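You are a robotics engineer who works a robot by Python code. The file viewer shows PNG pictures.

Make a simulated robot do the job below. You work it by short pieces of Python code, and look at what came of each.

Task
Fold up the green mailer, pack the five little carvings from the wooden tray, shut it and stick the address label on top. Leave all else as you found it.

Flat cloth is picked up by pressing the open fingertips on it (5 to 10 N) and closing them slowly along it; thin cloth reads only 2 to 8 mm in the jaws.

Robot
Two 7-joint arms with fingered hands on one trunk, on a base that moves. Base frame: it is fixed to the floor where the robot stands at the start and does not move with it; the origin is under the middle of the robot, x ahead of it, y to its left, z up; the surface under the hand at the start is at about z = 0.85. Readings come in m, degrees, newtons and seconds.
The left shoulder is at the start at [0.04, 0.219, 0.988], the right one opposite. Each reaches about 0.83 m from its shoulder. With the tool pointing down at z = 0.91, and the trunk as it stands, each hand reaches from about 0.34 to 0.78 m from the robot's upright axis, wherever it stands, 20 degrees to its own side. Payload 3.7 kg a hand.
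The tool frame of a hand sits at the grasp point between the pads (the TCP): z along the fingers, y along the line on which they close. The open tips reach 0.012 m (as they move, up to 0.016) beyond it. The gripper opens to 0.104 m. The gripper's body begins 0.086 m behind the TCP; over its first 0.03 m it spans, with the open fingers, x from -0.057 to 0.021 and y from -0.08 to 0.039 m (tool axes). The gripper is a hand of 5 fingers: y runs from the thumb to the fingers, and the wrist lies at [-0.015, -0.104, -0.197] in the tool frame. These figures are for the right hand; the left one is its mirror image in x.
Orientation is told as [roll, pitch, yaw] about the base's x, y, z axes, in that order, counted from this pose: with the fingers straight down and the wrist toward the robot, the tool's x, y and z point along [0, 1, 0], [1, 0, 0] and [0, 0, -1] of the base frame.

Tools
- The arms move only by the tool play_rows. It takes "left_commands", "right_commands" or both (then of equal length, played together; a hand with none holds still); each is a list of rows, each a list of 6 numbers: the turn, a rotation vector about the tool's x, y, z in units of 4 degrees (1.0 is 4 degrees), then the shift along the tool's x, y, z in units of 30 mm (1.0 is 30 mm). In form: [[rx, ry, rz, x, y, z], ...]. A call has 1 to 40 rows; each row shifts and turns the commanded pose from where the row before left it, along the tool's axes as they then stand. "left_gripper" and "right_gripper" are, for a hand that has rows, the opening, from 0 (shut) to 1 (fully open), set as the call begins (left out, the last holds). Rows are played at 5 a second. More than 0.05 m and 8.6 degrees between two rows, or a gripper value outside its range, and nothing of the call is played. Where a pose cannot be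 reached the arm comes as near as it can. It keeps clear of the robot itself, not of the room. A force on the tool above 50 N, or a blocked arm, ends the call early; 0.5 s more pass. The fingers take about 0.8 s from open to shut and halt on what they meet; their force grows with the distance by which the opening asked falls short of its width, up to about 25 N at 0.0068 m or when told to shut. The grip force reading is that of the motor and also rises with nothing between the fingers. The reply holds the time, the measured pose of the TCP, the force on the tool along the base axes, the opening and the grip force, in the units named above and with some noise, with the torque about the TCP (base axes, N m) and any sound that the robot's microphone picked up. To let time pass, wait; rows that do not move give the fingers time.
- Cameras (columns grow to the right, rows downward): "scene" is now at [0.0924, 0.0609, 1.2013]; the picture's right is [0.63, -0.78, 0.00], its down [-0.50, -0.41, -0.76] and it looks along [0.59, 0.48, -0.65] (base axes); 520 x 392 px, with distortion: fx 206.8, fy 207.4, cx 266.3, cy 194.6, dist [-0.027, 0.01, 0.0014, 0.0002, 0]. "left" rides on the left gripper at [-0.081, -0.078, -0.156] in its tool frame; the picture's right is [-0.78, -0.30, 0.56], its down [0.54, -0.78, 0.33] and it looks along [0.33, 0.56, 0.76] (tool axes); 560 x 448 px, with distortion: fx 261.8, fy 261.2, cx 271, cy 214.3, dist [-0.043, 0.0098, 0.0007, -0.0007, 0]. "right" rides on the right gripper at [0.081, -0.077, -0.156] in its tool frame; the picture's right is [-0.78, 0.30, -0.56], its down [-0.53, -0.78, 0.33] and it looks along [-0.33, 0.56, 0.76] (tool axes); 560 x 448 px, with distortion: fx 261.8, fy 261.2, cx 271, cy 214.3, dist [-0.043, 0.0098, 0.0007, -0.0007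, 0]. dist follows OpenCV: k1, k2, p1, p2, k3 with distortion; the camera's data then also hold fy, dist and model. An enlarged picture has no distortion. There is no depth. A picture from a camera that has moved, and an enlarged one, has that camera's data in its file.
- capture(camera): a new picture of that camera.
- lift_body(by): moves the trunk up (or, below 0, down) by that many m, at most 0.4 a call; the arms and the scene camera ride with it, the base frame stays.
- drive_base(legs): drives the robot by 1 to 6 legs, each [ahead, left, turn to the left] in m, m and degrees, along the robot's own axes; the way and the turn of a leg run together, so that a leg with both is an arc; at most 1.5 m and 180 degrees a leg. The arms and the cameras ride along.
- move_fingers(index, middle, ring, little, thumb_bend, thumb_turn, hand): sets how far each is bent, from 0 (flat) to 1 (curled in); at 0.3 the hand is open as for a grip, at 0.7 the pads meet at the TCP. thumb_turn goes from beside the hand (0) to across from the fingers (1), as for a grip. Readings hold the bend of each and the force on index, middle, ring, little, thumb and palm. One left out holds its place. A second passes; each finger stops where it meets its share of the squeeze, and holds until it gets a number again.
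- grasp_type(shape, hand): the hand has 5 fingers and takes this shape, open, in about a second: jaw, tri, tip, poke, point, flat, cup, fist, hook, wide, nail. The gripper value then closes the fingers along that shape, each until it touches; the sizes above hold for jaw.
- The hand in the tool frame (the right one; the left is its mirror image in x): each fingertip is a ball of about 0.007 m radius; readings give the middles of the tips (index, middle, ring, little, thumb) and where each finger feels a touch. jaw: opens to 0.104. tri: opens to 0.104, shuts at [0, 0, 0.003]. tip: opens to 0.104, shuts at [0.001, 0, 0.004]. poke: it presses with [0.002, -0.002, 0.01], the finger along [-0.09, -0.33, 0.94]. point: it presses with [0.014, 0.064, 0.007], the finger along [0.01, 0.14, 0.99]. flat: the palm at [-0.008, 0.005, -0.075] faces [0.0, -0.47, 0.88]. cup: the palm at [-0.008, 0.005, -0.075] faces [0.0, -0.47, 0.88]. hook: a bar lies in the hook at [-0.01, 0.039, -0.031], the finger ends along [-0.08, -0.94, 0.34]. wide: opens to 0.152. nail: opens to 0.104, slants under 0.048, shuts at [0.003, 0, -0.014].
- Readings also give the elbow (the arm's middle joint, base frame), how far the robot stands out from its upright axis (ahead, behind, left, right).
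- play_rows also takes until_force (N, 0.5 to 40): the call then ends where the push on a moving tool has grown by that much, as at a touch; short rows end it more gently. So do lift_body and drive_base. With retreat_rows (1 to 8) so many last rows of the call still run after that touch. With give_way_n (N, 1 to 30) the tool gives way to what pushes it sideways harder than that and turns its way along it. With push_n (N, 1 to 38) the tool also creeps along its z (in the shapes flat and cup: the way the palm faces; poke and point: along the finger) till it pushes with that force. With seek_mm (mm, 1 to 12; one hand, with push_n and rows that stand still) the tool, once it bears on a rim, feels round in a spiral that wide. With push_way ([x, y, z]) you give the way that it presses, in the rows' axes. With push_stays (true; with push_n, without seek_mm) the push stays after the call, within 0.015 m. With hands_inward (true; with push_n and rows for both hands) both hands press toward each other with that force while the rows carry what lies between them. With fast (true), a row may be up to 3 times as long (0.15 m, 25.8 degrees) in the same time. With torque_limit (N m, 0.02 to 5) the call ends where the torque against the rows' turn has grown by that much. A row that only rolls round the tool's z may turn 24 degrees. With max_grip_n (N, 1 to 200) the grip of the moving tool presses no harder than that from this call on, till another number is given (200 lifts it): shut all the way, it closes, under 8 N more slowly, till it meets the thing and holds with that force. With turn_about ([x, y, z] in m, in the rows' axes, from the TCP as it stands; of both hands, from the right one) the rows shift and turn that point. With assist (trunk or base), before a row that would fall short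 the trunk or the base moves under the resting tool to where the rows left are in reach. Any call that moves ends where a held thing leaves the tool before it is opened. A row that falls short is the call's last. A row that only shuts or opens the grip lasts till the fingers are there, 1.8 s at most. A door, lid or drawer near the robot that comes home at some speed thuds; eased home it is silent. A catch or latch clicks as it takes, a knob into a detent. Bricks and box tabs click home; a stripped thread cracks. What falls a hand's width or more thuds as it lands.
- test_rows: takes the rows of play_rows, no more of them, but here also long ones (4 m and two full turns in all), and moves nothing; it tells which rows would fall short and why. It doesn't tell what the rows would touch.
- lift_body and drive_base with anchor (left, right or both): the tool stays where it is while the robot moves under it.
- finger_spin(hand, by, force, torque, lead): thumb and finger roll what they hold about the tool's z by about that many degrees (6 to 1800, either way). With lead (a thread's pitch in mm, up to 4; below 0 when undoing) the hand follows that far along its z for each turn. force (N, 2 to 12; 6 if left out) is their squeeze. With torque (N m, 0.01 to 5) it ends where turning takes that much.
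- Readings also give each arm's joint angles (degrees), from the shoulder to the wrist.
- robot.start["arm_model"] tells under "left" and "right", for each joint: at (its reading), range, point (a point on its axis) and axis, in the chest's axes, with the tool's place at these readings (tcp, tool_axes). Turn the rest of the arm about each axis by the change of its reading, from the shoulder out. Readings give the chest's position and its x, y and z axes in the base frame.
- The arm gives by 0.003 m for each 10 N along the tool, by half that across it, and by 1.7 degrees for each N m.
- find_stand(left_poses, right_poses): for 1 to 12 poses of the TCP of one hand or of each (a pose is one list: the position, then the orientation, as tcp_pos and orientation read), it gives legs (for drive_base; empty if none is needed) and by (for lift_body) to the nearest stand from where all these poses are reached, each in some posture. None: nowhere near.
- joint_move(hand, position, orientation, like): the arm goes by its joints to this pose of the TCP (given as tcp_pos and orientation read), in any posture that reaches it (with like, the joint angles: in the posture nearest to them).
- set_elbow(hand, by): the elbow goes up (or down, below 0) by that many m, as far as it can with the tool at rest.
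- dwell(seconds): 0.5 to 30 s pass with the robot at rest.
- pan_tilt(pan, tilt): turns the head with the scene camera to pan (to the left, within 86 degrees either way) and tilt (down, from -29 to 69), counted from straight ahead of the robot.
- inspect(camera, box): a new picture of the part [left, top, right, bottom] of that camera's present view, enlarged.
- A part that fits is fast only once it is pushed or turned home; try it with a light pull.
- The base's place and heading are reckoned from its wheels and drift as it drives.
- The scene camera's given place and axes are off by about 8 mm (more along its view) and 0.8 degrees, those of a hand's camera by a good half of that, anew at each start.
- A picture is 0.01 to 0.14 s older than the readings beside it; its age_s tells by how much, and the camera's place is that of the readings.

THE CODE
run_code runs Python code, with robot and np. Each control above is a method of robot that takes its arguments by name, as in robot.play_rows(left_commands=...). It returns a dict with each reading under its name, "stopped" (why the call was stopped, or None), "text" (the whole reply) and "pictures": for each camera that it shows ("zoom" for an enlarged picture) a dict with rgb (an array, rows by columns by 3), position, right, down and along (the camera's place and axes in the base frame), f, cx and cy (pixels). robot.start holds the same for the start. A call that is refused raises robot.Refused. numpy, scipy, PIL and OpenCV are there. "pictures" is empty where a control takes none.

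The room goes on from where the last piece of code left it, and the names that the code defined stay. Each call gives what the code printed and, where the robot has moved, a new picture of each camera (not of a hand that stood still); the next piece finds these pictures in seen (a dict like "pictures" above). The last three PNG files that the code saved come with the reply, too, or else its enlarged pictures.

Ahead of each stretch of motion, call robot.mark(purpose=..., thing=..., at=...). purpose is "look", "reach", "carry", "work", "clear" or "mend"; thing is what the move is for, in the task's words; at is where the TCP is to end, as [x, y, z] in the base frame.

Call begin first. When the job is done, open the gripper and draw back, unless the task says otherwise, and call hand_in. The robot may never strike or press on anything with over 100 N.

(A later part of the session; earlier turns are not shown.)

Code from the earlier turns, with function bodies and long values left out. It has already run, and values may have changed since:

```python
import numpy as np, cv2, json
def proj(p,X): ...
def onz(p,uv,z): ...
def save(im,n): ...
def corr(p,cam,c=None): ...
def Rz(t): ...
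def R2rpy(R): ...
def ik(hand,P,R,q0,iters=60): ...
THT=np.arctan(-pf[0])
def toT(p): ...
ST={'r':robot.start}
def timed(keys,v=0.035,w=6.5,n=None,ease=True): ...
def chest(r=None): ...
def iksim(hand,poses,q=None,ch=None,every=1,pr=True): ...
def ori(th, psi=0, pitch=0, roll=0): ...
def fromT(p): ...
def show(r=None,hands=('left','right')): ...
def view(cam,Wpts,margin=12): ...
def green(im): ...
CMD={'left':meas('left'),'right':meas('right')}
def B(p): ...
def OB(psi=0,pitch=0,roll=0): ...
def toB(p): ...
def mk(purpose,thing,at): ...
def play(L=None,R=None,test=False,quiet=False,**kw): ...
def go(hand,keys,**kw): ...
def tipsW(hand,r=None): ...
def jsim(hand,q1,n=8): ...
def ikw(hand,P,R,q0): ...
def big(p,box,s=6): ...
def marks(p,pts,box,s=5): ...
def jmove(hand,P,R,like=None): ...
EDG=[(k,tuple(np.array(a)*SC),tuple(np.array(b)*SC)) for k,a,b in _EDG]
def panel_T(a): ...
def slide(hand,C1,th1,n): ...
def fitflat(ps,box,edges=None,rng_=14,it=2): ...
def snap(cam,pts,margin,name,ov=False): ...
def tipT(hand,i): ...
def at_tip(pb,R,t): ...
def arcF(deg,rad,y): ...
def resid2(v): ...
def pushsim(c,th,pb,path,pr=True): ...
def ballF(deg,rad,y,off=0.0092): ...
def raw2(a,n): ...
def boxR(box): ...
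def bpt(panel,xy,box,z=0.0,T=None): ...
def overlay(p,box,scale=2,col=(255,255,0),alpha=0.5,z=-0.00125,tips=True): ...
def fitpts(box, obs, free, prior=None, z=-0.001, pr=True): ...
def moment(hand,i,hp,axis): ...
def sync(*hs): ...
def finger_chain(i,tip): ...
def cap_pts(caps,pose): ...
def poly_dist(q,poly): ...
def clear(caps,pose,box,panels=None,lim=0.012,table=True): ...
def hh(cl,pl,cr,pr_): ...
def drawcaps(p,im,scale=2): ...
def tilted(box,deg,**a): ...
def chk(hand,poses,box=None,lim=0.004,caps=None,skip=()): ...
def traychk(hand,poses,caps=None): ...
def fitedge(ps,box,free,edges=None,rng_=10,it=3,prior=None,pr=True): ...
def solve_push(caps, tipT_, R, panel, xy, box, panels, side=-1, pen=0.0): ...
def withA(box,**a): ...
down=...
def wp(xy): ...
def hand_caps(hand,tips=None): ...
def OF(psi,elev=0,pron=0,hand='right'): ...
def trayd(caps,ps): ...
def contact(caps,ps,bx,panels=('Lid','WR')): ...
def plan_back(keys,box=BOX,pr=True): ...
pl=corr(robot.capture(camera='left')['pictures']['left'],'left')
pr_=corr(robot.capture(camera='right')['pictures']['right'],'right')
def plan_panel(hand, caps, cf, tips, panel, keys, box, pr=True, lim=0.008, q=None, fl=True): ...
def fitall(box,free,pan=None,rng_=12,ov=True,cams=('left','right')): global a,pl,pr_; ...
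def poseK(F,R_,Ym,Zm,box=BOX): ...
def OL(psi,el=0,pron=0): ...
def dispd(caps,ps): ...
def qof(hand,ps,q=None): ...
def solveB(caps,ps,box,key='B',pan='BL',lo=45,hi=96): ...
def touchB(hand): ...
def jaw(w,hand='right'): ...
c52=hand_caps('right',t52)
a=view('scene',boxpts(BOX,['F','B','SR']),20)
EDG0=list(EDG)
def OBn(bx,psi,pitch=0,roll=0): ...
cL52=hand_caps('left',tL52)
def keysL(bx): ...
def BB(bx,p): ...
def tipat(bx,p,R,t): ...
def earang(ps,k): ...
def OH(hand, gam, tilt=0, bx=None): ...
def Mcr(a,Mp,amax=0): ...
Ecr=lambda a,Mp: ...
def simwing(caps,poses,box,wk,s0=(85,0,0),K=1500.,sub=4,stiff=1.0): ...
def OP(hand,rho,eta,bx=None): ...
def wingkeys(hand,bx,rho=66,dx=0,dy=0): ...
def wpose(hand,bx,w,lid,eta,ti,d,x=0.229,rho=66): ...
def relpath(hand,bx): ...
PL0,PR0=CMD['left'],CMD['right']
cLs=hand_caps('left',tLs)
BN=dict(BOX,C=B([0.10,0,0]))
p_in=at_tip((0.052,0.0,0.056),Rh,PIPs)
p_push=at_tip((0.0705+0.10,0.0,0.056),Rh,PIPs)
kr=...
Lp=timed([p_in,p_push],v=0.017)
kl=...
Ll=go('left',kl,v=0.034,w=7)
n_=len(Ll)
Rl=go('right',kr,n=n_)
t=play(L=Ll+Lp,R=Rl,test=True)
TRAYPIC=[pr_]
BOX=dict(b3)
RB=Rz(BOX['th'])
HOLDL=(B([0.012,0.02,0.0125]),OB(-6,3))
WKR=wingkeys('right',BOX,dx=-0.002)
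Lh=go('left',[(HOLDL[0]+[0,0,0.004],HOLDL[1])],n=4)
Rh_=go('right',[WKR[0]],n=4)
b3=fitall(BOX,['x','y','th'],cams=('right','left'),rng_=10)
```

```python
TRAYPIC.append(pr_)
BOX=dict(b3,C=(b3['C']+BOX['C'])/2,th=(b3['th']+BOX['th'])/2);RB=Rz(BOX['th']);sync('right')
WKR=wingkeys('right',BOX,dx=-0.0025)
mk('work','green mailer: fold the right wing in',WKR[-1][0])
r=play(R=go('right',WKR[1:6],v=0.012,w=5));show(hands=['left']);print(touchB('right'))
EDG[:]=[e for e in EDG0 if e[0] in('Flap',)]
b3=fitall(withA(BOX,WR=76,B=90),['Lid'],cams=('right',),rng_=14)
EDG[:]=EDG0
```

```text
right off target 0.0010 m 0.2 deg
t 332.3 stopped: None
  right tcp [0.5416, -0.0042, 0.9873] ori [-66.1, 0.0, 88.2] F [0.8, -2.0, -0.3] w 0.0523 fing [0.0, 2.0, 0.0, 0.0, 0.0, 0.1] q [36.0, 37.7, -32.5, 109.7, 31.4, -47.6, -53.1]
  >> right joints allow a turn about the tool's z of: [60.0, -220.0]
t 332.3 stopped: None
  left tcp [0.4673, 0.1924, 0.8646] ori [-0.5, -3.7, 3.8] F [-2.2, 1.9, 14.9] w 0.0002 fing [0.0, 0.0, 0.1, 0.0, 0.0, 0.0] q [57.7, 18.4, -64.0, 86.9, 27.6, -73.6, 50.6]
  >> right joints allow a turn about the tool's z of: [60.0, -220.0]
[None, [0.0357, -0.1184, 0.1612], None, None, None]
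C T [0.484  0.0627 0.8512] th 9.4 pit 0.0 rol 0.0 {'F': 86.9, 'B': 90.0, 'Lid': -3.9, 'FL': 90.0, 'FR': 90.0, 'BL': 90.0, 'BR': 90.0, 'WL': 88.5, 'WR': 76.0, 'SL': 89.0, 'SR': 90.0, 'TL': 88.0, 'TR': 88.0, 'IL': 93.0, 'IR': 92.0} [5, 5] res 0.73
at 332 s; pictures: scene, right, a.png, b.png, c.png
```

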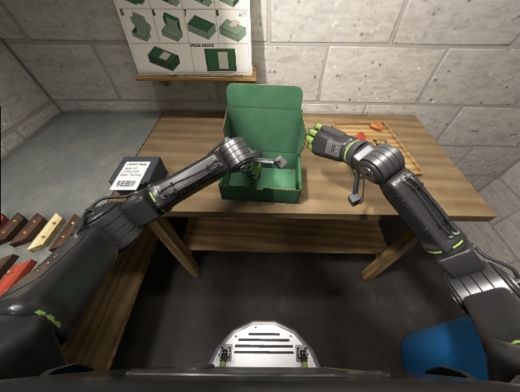

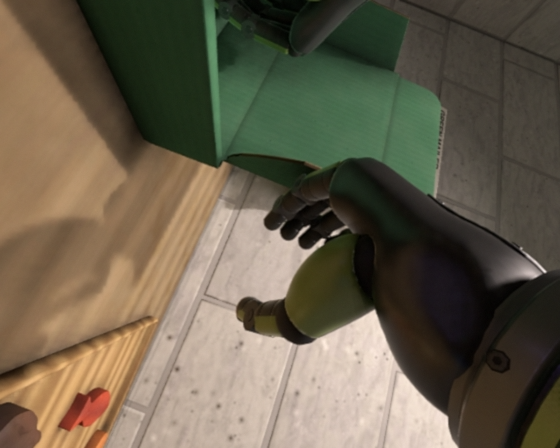

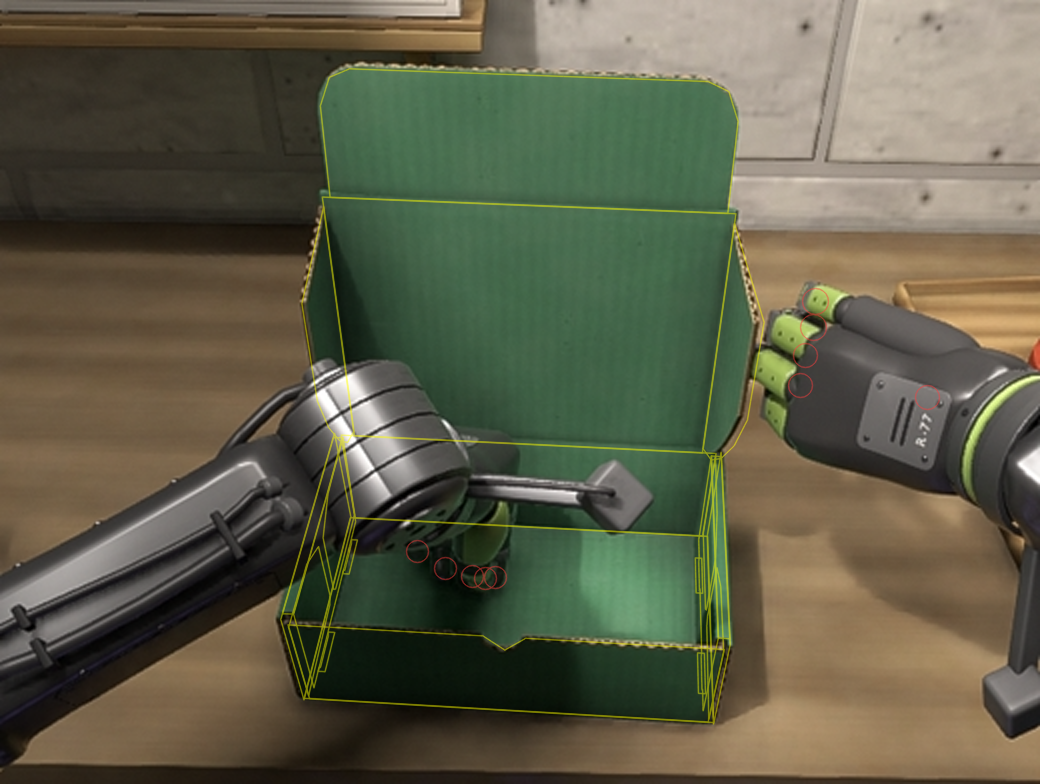

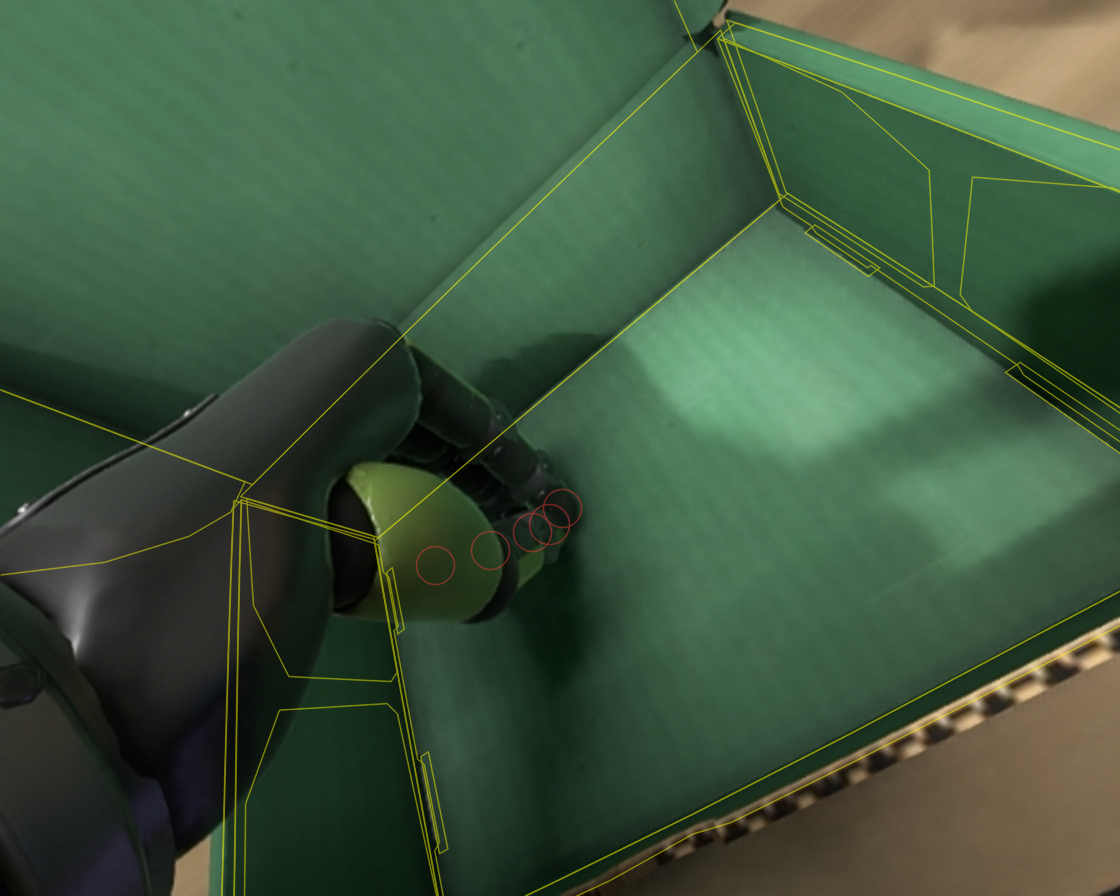

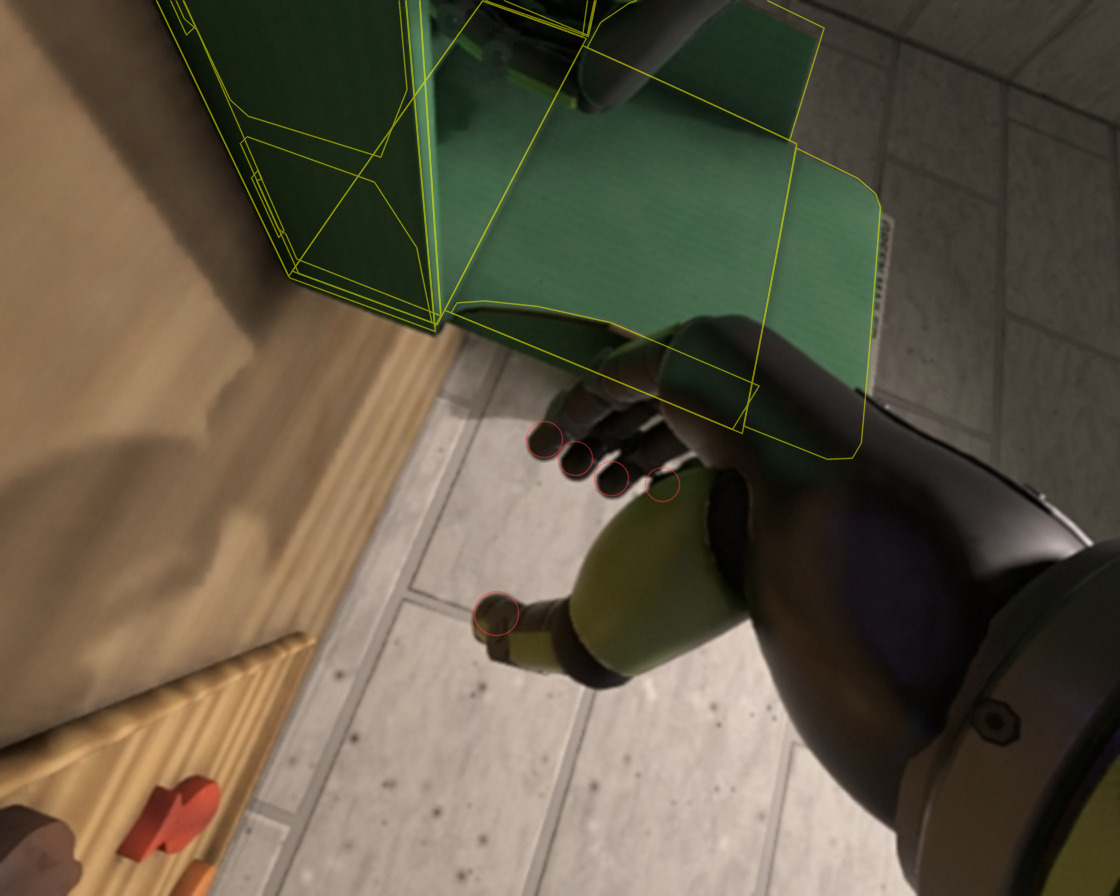

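```python
r=play(R=go('right',WKR[6:],v=0.014,w=5));show(hands=['left']);print(touchB('right'))
EDG[:]=[e for e in EDG0 if e[0] in('Flap',)]
b3=fitall(withA(BOX,WR=177,Lid=-14.5),['Lid'],cams=('right',),rng_=14)
EDG[:]=EDG0
```

```text
right off target 0.0020 m 0.3 deg
t 334.7 stopped: None
  right tcp [0.5705, 0.0908, 0.9912] ori [-66.3, 0.1, 114.4] F [-2.5, -2.0, 2.3] w 0.0525 fing [0.0, 3.6, 0.0, 0.0, 0.0, 0.0] q [52.9, 33.0, -45.1, 85.4, 80.3, -38.7, -99.6]
  >> right joints allow a turn about the tool's z of: [80.0, -220.0]
t 334.7 stopped: None
  left tcp [0.4672, 0.1924, 0.8646] ori [-0.5, -3.8, 3.8] F [-0.3, 2.0, 12.7] w 0.0002 fing [0.1, 0.0, 0.0, 0.1, 0.0, 0.0] q [57.7, 18.4, -64.0, 86.9, 27.6, -73.5, 50.6]
  >> right joints allow a turn about the tool's z of: [80.0, -220.0]
[None, [0.1057, -0.0615, 0.1489], None, None, None]
C T [0.484  0.0627 0.8512] th 9.4 pit 0.0 rol 0.0 {'F': 86.9, 'B': 85.1, 'Lid': -17.2, 'FL': 90.0, 'FR': 90.0, 'BL': 90.0, 'BR': 90.0, 'WL': 88.5, 'WR': 177.0, 'SL': 89.0, 'SR': 90.0, 'TL': 88.0, 'TR': 88.0, 'IL': 93.0, 'IR': 92.0} [5, 0] res 1.14
at 335 s; pictures: scene, right, a.png, b.png, c.png
```

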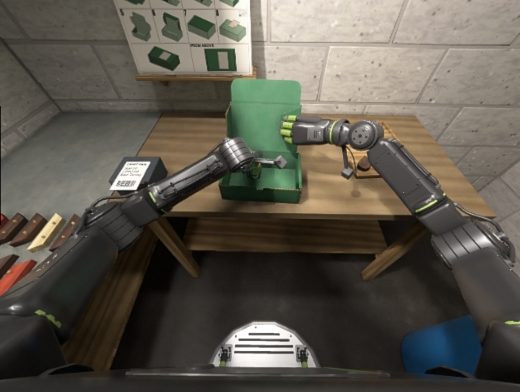

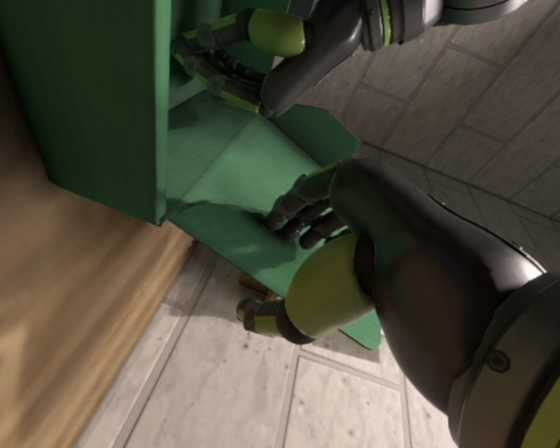

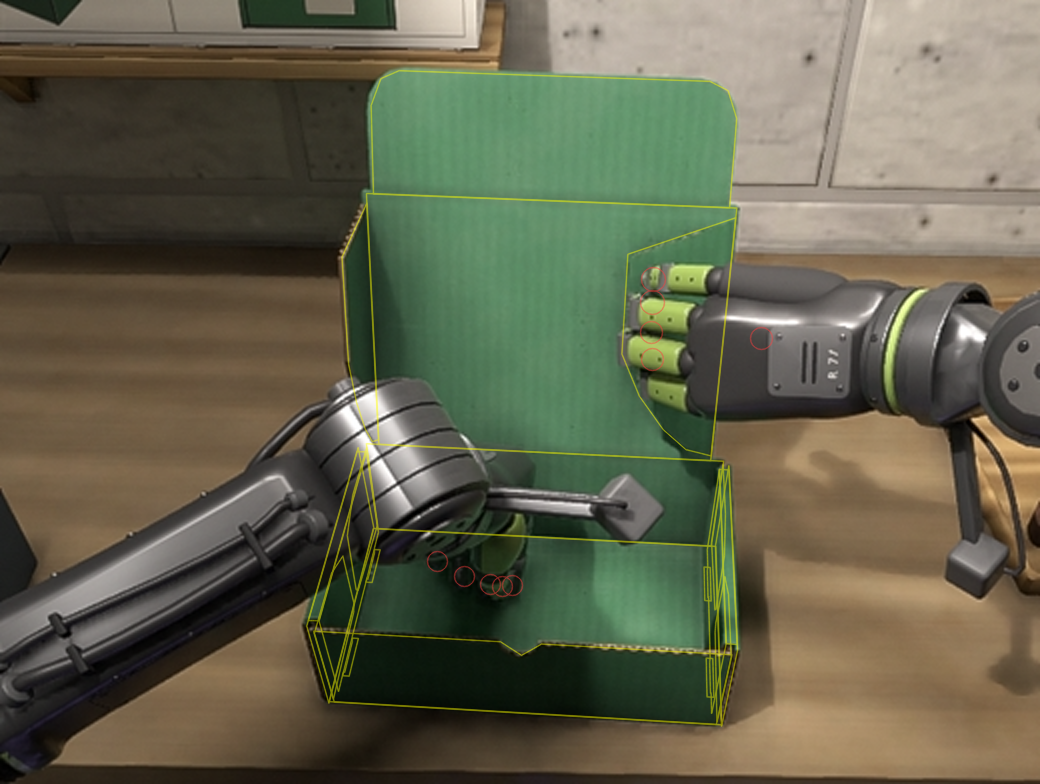

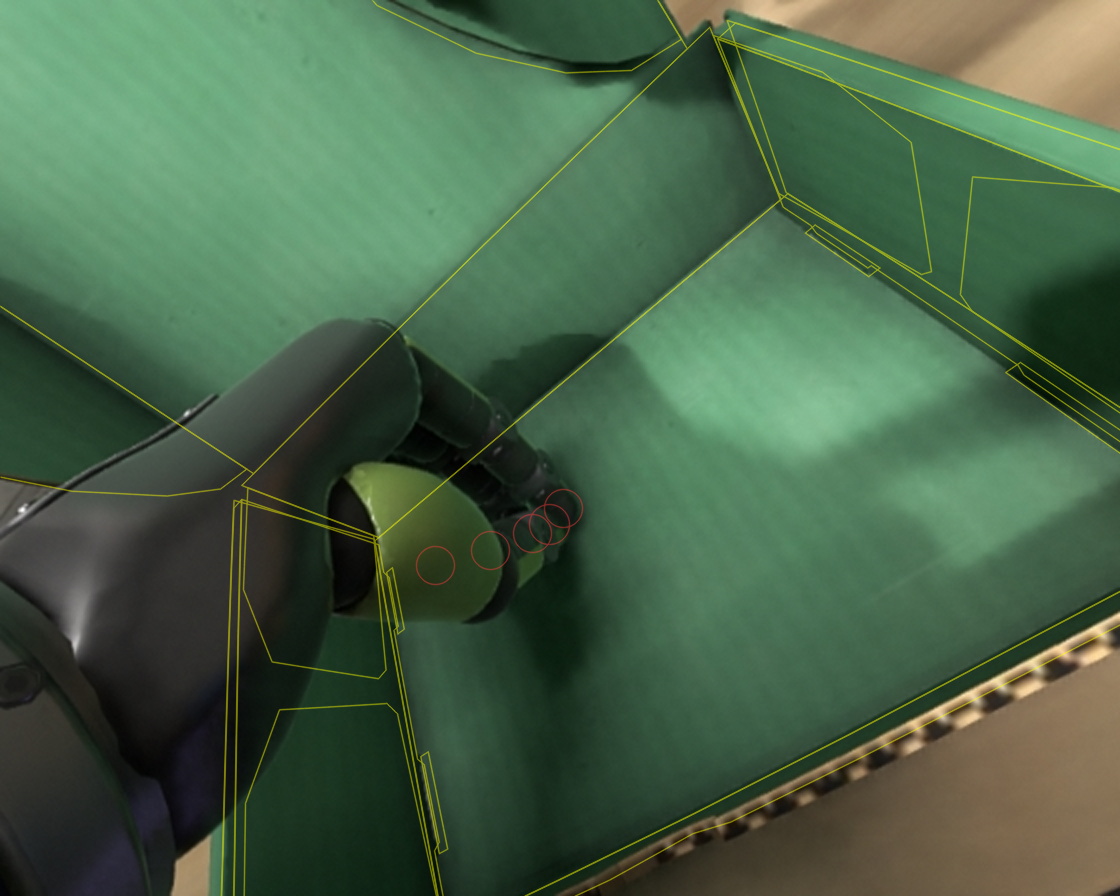

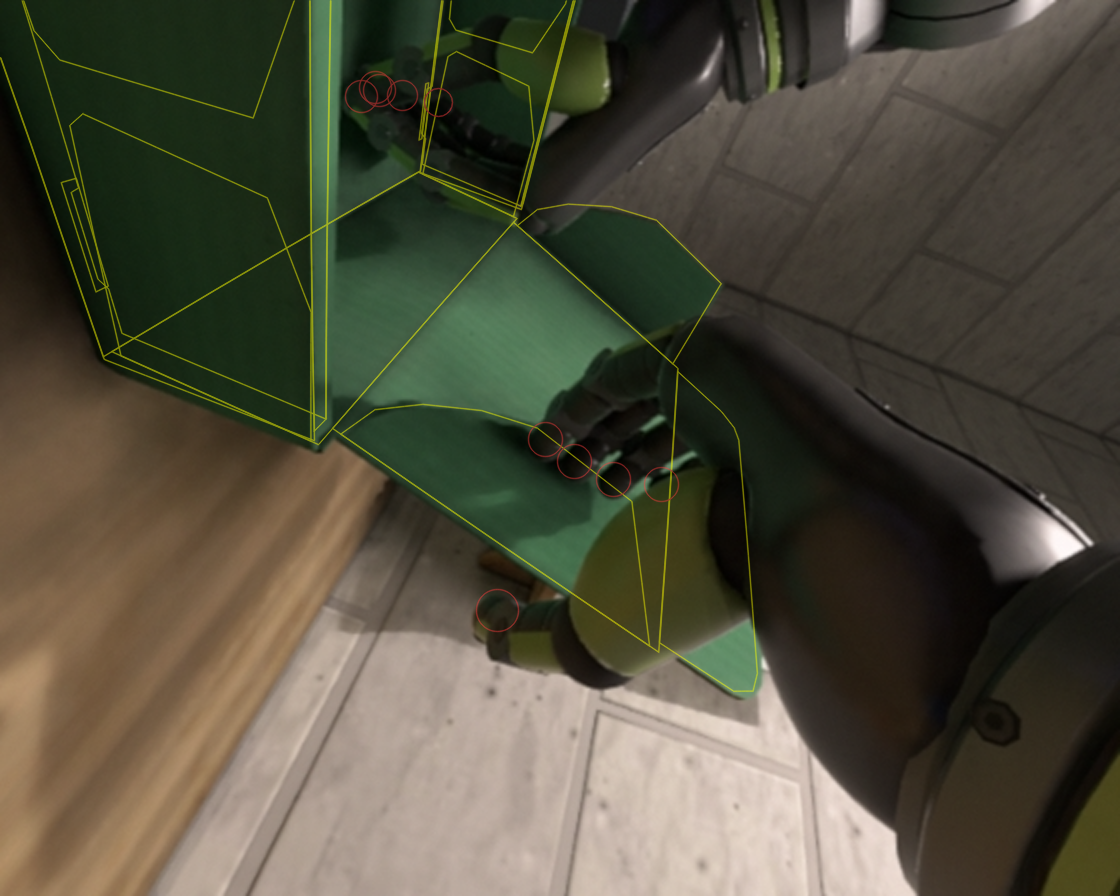

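```python
sync('right')
Rr_=relpath('right',BOX)
mk('clear','green mailer: let the right wing come back',Rr_[-1][0])
r=play(R=Rr_);show(hands=['left']);print(touchB('right'))
EDG[:]=[e for e in EDG0 if e[0] in('Flap',)]
b3=fitall(withA(BOX,WR=87,Lid=-5),['Lid'],cams=('right',),rng_=14)
EDG[:]=EDG0
```

```text
right off target 0.0018 m 0.3 deg
t 337.0 stopped: None
  right tcp [0.5687, 0.0056, 0.9936] ori [-65.8, -0.1, 102.3] F [0.4, 0.1, -0.1] w 0.0525 fing [0.0, 0.1, 0.1, 0.0, 0.1, 0.1] q [46.7, 43.9, -41.4, 96.9, 66.2, -35.9, -80.0]
  >> right joints allow a turn about the tool's z of: [80.0, -220.0]
t 337.0 stopped: None
  left tcp [0.4674, 0.1924, 0.8646] ori [-0.5, -3.8, 3.8] F [-1.3, 2.1, 14.0] w 0.0002 fing [0.1, 0.0, 0.0, 0.0, 0.1, 0.0] q [57.7, 18.4, -64.0, 87.0, 27.6, -73.6, 50.6]
  >> right joints allow a turn about the tool's z of: [80.0, -220.0]
[]
C T [0.484  0.0627 0.8512] th 9.4 pit 0.0 rol 0.0 {'F': 86.9, 'B': 85.1, 'Lid': -4.3, 'FL': 90.0, 'FR': 90.0, 'BL': 90.0, 'BR': 90.0, 'WL': 88.5, 'WR': 87.0, 'SL': 89.0, 'SR': 90.0, 'TL': 88.0, 'TR': 88.0, 'IL': 93.0, 'IR': 92.0} [5, 4] res 0.95
at 337 s; pictures: scene, right, a.png, b.png, c.png
```

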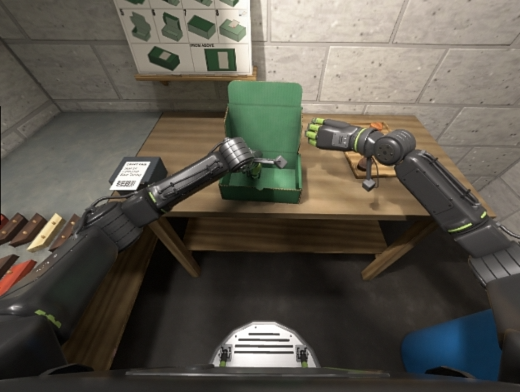

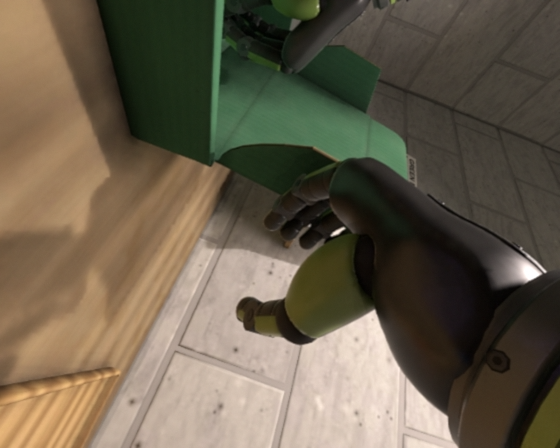

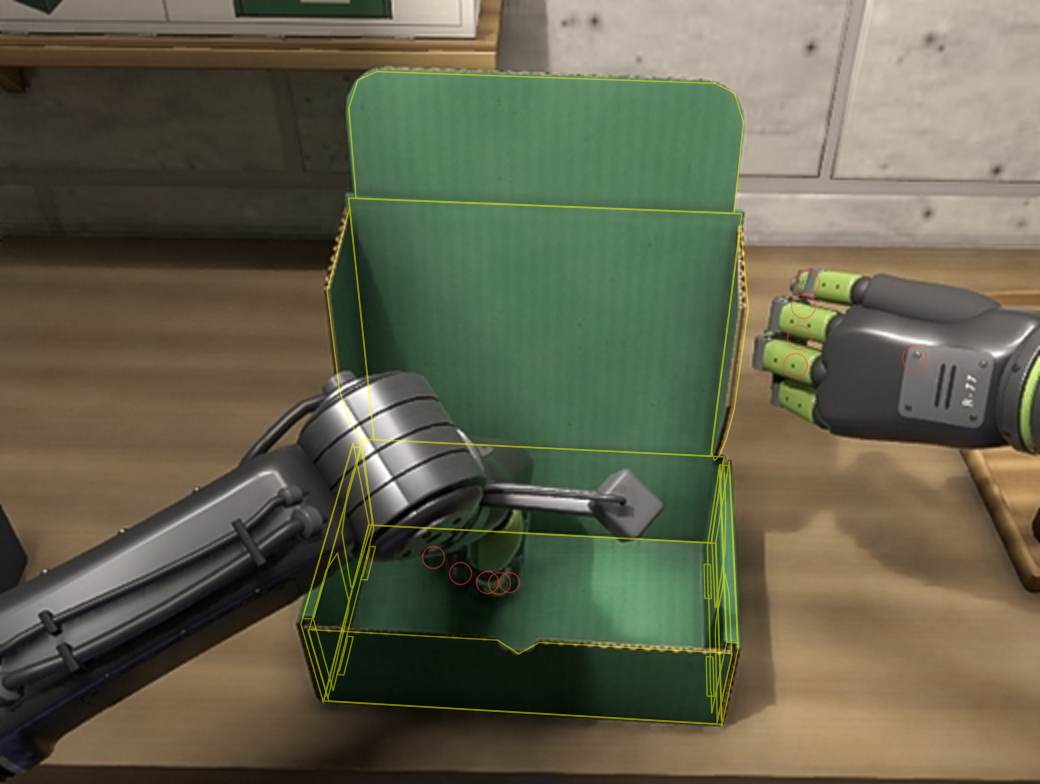

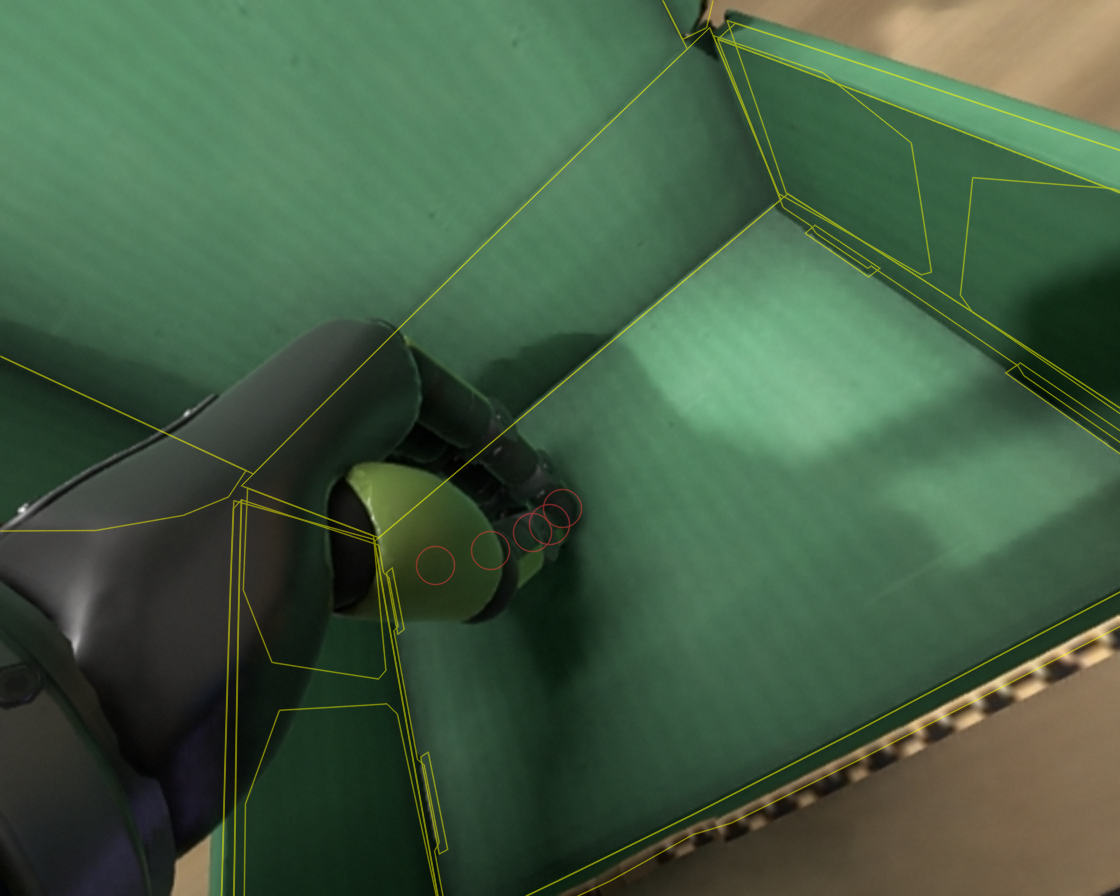

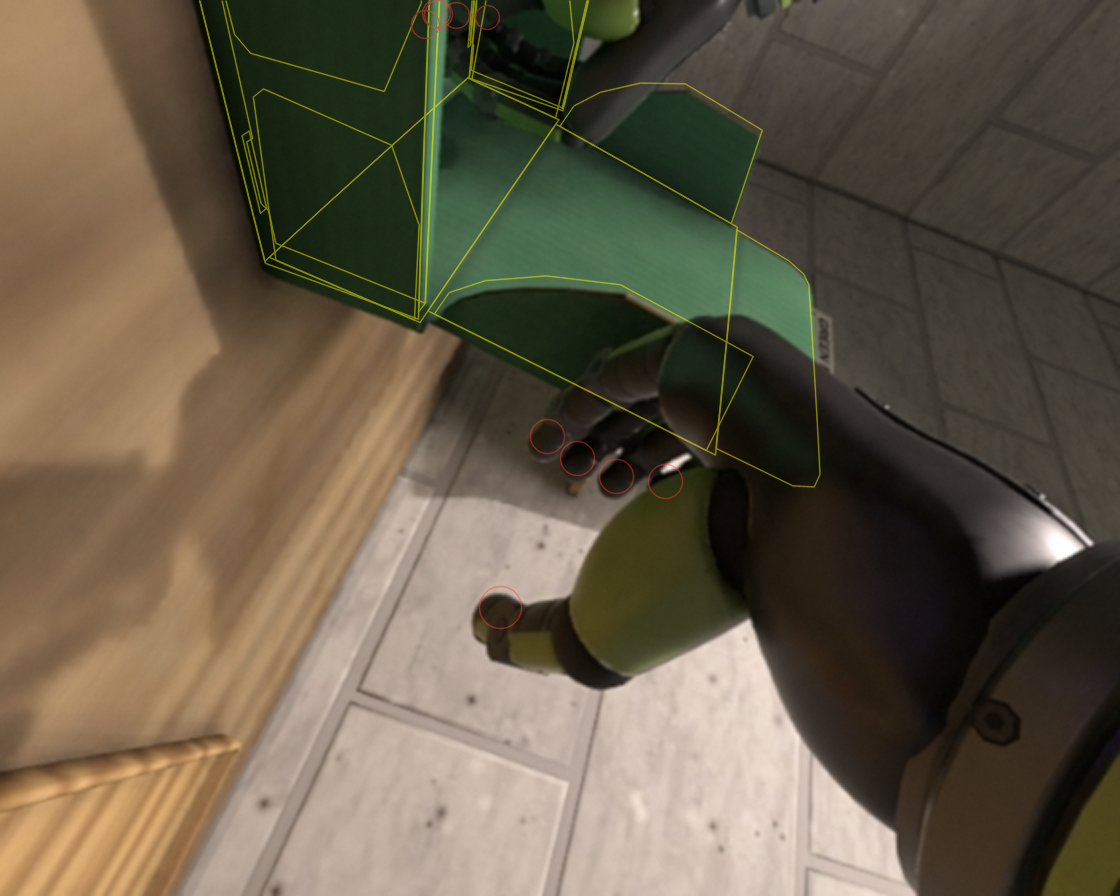

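```python
BOX=withA(BOX,WR=87.5,Lid=-4.3)
def OT(psi=0,pitch=0,roll=0): return ori(THT if abs(THT)<1 else np.radians(THT),psi,pitch,roll)
print(THT,np.round(R2rpy(OT(0)),1),ST['r']['robot x, y, heading'] if 'robot x, y, heading' in ST['r'] else [k for k in ST['r'] if 'robot' in k])
sync('left','right');PL0,PR0=CMD['left'],CMD['right']
parkL=(fromT([0.29,0.455,1.02]),OT(-58,18));preRt=(fromT([0.36,-0.135,0.985]),OT(12,6))
Ll=go('left',[(PL0[0]+[0,0,0.03],OB(-6,3)),(B([-0.015,0.025,0.105]),OB(-10,3)),(B([-0.075,0.14,0.14]),OB(-28,9)),parkL],v=0.034,w=7)
Rl=go('right',[(PR0[0]+RB@np.array([-0.03,-0.015,0]),OP('right',56,0)),(fromT([0.44,-0.15,0.985]),OP('right',22,30)),preRt],n=len(Ll))
chk('left',Ll[1:],BOX,lim=0.012,caps=cLs);chk('right',Rl,BOX,lim=0.008,caps=c52);print(len(Ll),[dispd(cLs,p)[0] for p in Ll],min(hh(cLs,p,c52,q_)[2] for p,q_ in zip(Ll,Rl)))
t=play(L=Ll,R=Rl,test=True)
c0,A0=chest();d=fromT([0.085,-0.08,0])-fromT([-0.085,0.053,0]);ch2=(c0+d,A0)
q=np.array([50,25,-50,95,30,-75,-40.])
for nm,p,ps_i in (('owl',(0.57,-0.285),0),('heart',(0.805,-0.405),0),('heart',(0.805,-0.405),45),('heart',(0.805,-0.405),-45),('box',(0.484,0.0),20),('box',(0.484,0.12),20),('box',(0.484,0.12),60)):
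    for z in (0.87,0.96):
        qq=iksim('right',[(fromT([*p,z]),OT(ps_i))]*3,q=q,ch=ch2,pr=False);e=ik('right',A0.T@(fromT([*p,z])-ch2[0]),A0.T@OT(ps_i),qq)[1];print(nm,ps_i,z,np.round(qq),round(e,3))
```

```text
0.2279492889804983 [ 0.   0.  13.1] [-0.0952, 0.0321, 13.6]
left near: clear
right near: clear
17 [0.234, 0.24, 0.242, 0.239, 0.218, 0.191, 0.164, 0.139, 0.117, 0.098, 0.082, 0.069, 0.065, 0.071, 0.079, 0.088, 0.093] 109.4
TEST 17 rows: every row is in reach
left fingertips at the last pose, as now bent (base frame): [[0.182, 0.501, 1.022], [0.191, 0.513, 1.022], [0.203, 0.525, 1.025], [0.213, 0.538, 1.037], [0.182, 0.509, 1.023]]
right fingertips at the last pose, as now bent (base frame): [[0.409, -0.031, 0.985], [0.416, -0.046, 0.985], [0.423, -0.062, 0.989], [0.429, -0.074, 1.002], [0.351, -0.064, 0.979]]
owl 0 0.87 [ 26.  32. -26. 117.  22. -92.  35.] 0.0
owl 0 0.96 [  41.   34.  -27.  120.   33. -104.   39.] 0.0
heart 0 0.87 [ 65.  19. -25.  34.  32. -59.  -3.] 0.0
heart 0 0.96 [ 72.  21. -25.  40.  33. -70.  -1.] 0.0
heart 45 0.87 [ 73.  21. -31.  17.  67. -64. -64.] 0.028
heart 45 0.96 [ 87.  18. -29.   4.  62. -71. -66.] 0.025
heart -45 0.87 [ 69.   8. -20.  26.  -7. -68.  51.] 0.0
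heart -45 0.96 [ 74.  10. -20.  33.  -4. -80.  47.] 0.0
box 20 0.87 [  32.   -1.  -55.  111.    3. -101.   39.] 0.0
box 20 0.96 [  56.    2.  -62.  114.   27. -109.   57.] 0.0
box 20 0.87 [ 39. -18. -62.  88.   0. -95.  47.] 0.0
box 20 0.96 [  59.  -17.  -66.   91.   20. -104.   59.] 0.0
box 60 0.87 [ 48.  -8. -63.  89.  33. -78.  14.] 0.0
box 60 0.96 [ 61.  -9. -62.  92.  43. -85.  21.] 0.0
at 337 s; pictures: scene
```

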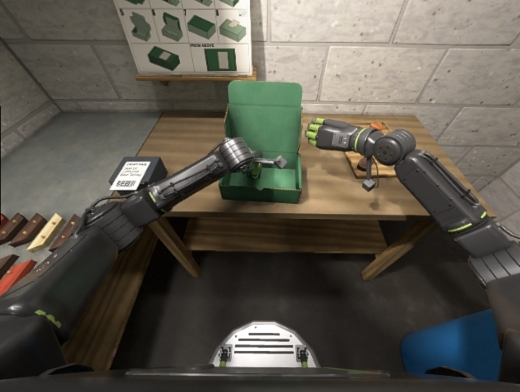

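```python
mk('clear','green mailer',parkL[0])
r=play(L=Ll,R=Rl)
tp_=np.array([fromT([n,t,0.86]) for n in(0.52,0.86) for t in (-0.23,-0.47)])
TS1=view('scene',tp_,2);save(cv2.resize(TS1['rgb'],None,fx=2,fy=2,interpolation=cv2.INTER_CUBIC),'a.png')
EDG[:]=[e for e in EDG0 if e[0] in('Flap','F')]
b3=fitall(BOX,['x','y','th','B','Lid'],cams=('left','right'),rng_=8,ov=False);EDG[:]=EDG0
save(overlay(a,b3),'b.png');LB5=pl;TRAYPIC.append(pr_)
```

```text
left off target 0.0032 m 0.7 deg
  right off target 0.0029 m 0.4 deg
t 341.5 stopped: None
  left tcp [0.1817, 0.5084, 1.0225] ori [-0.4, -17.4, -44.7] F [-0.5, -0.7, -0.3] w 0.0002 fing [0.1, 0.0, 0.0, 0.1, 0.1, 0.0] q [40.1, 102.5, -46.9, 100.9, 150.9, -58.6, -75.4]
  right tcp [0.382, -0.0529, 0.9845] ori [-0.3, -5.7, 25.2] F [0.2, -0.2, 0.2] w 0.0525 fing [0.0, 0.1, 0.1, 0.1, 0.0, 0.0] q [42.9, 48.3, -32.6, 132.0, 44.9, -92.8, 42.5]
  >> left joints allow a turn about the tool's z of: [130.0, -80.0]
  >> right joints allow a turn about the tool's z of: [110.0, -220.0]
C T [0.4954 0.0627 0.8512] th 9.4 pit 0.0 rol 0.0 {'F': 86.9, 'B': 84.4, 'Lid': -0.0, 'FL': 90.0, 'FR': 90.0, 'BL': 90.0, 'BR': 90.0, 'WL': 88.5, 'WR': 87.5, 'SL': 89.0, 'SR': 90.0, 'TL': 88.0, 'TR': 88.0, 'IL': 93.0, 'IR': 92.0} [5, 5, 0] res 0.05
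at 342 s; pictures: scene, right, left, a.png, b.png
```

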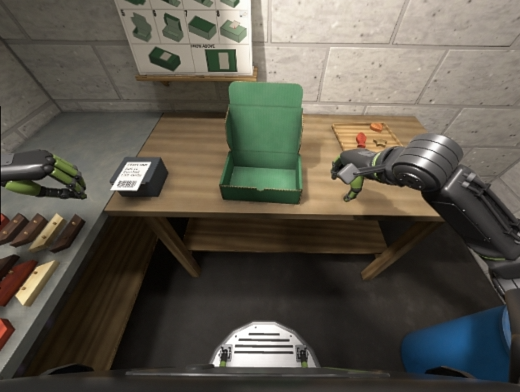

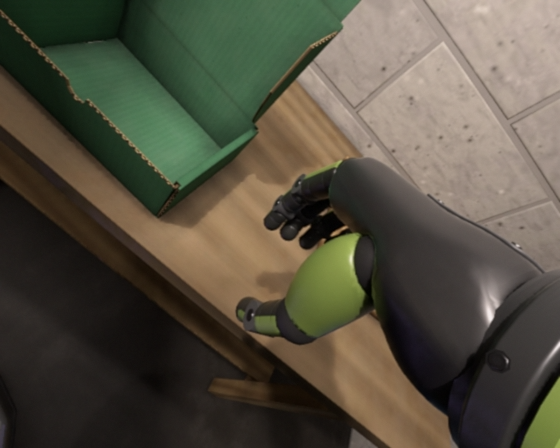

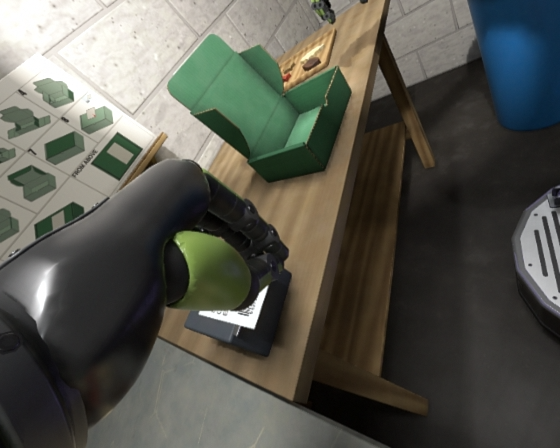

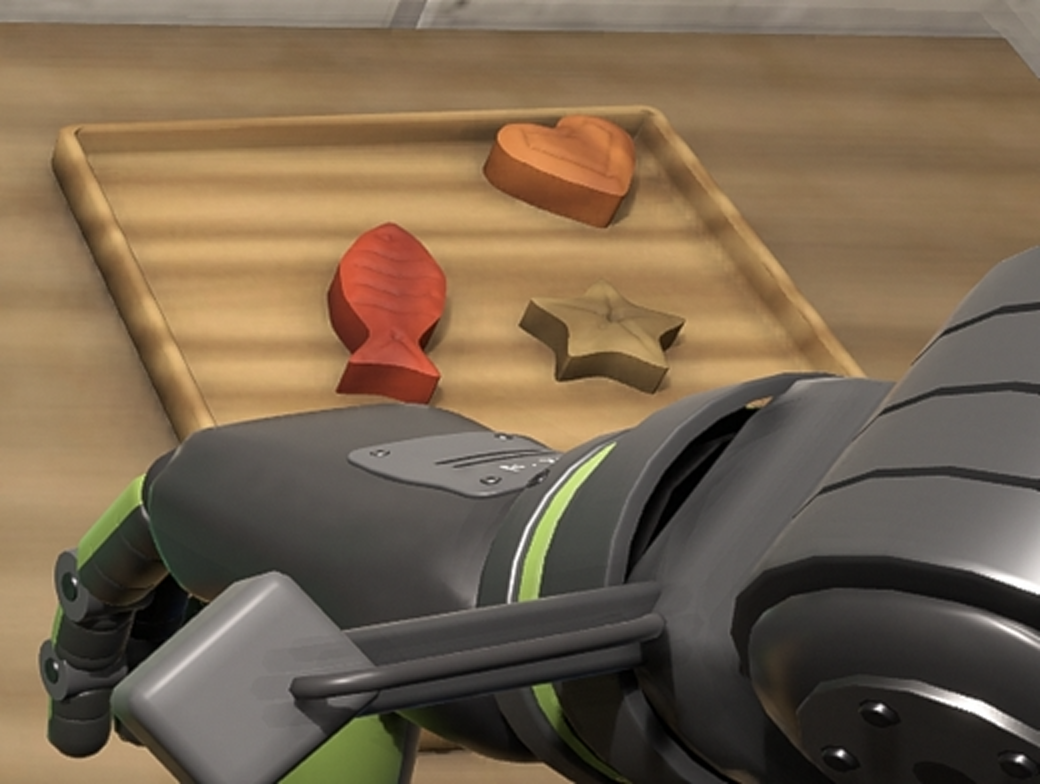

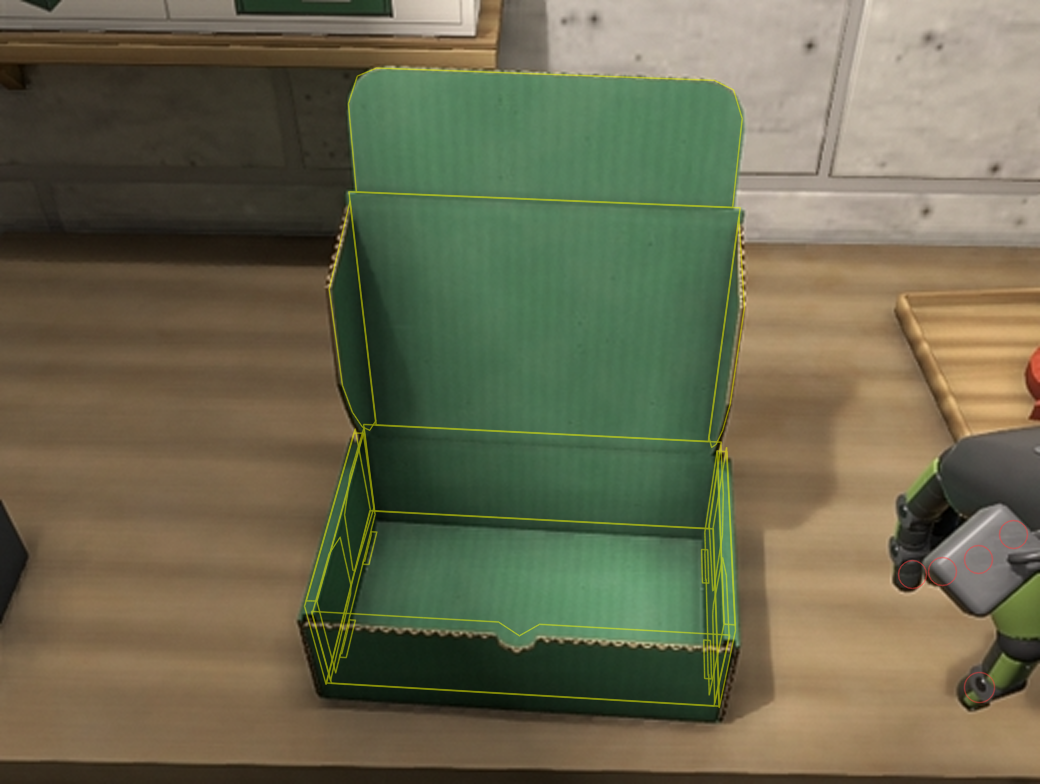

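```python
ps_=corr(robot.capture(camera='scene')['pictures']['scene'],'scene')
print('bin foot',np.round(toT(onz(ps_,(402,348),0.0)),2),'bin rim',np.round(toT(onz(ps_,(440,352),0.45)),2),'leg',np.round(toT(onz(ps_,(366,279),0.0)),2),'shelf',np.round(toT(onz(ps_,(280,251),0.2)),2),'base front',np.round(toT(onz(ps_,(262,322),0.3)),2))
for i,p in enumerate(TRAYPIC[:2]):
    im=p['rgb'][200:448,0:220];save(cv2.resize(im,None,fx=4,fy=4,interpolation=cv2.INTER_CUBIC),'ab'[i]+'.png')
# vertical edges in the scene zoom give the thickness
for nm,top,bot in(('fish tail L',(352,364),(336,393)),('fish tail R',(440,374),(430,403)),('star',(669,367),(655,394)),('star2',(531,300),(518,324)),('heart tip',(621,197),(606,227))):
    zb=0.855;Pb=onz(TS1,np.array(bot)/2,zb).ravel();zs=np.arange(0.86,0.89,0.0005);e=[np.linalg.norm(proj(TS1,np.array([[Pb[0],Pb[1],z]]))[0]-np.array(top)/2) for z in zs]
    print(nm,np.round(toT(Pb),3),'h %.4f'%(zs[np.argmin(e)]-zb),'%.1f'%min(e))
```

```text
bin foot [[ 0.08 -0.69  0.  ]] bin rim [[ 0.05 -0.58  0.45]] leg [[ 0.43 -0.6   0.  ]] shelf [[ 0.53 -0.03  0.2 ]] base front [[0.15 0.07 0.3 ]]
fish tail L [ 0.677 -0.304  0.855] h 0.0130 1.6
fish tail R [ 0.672 -0.336  0.855] h 0.0120 1.7
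star [ 0.678 -0.417  0.855] h 0.0115 0.6
star2 [ 0.718 -0.381  0.855] h 0.0105 0.5
heart tip [ 0.778 -0.434  0.855] h 0.0130 0.1
at 342 s; pictures: a.png, b.png
```

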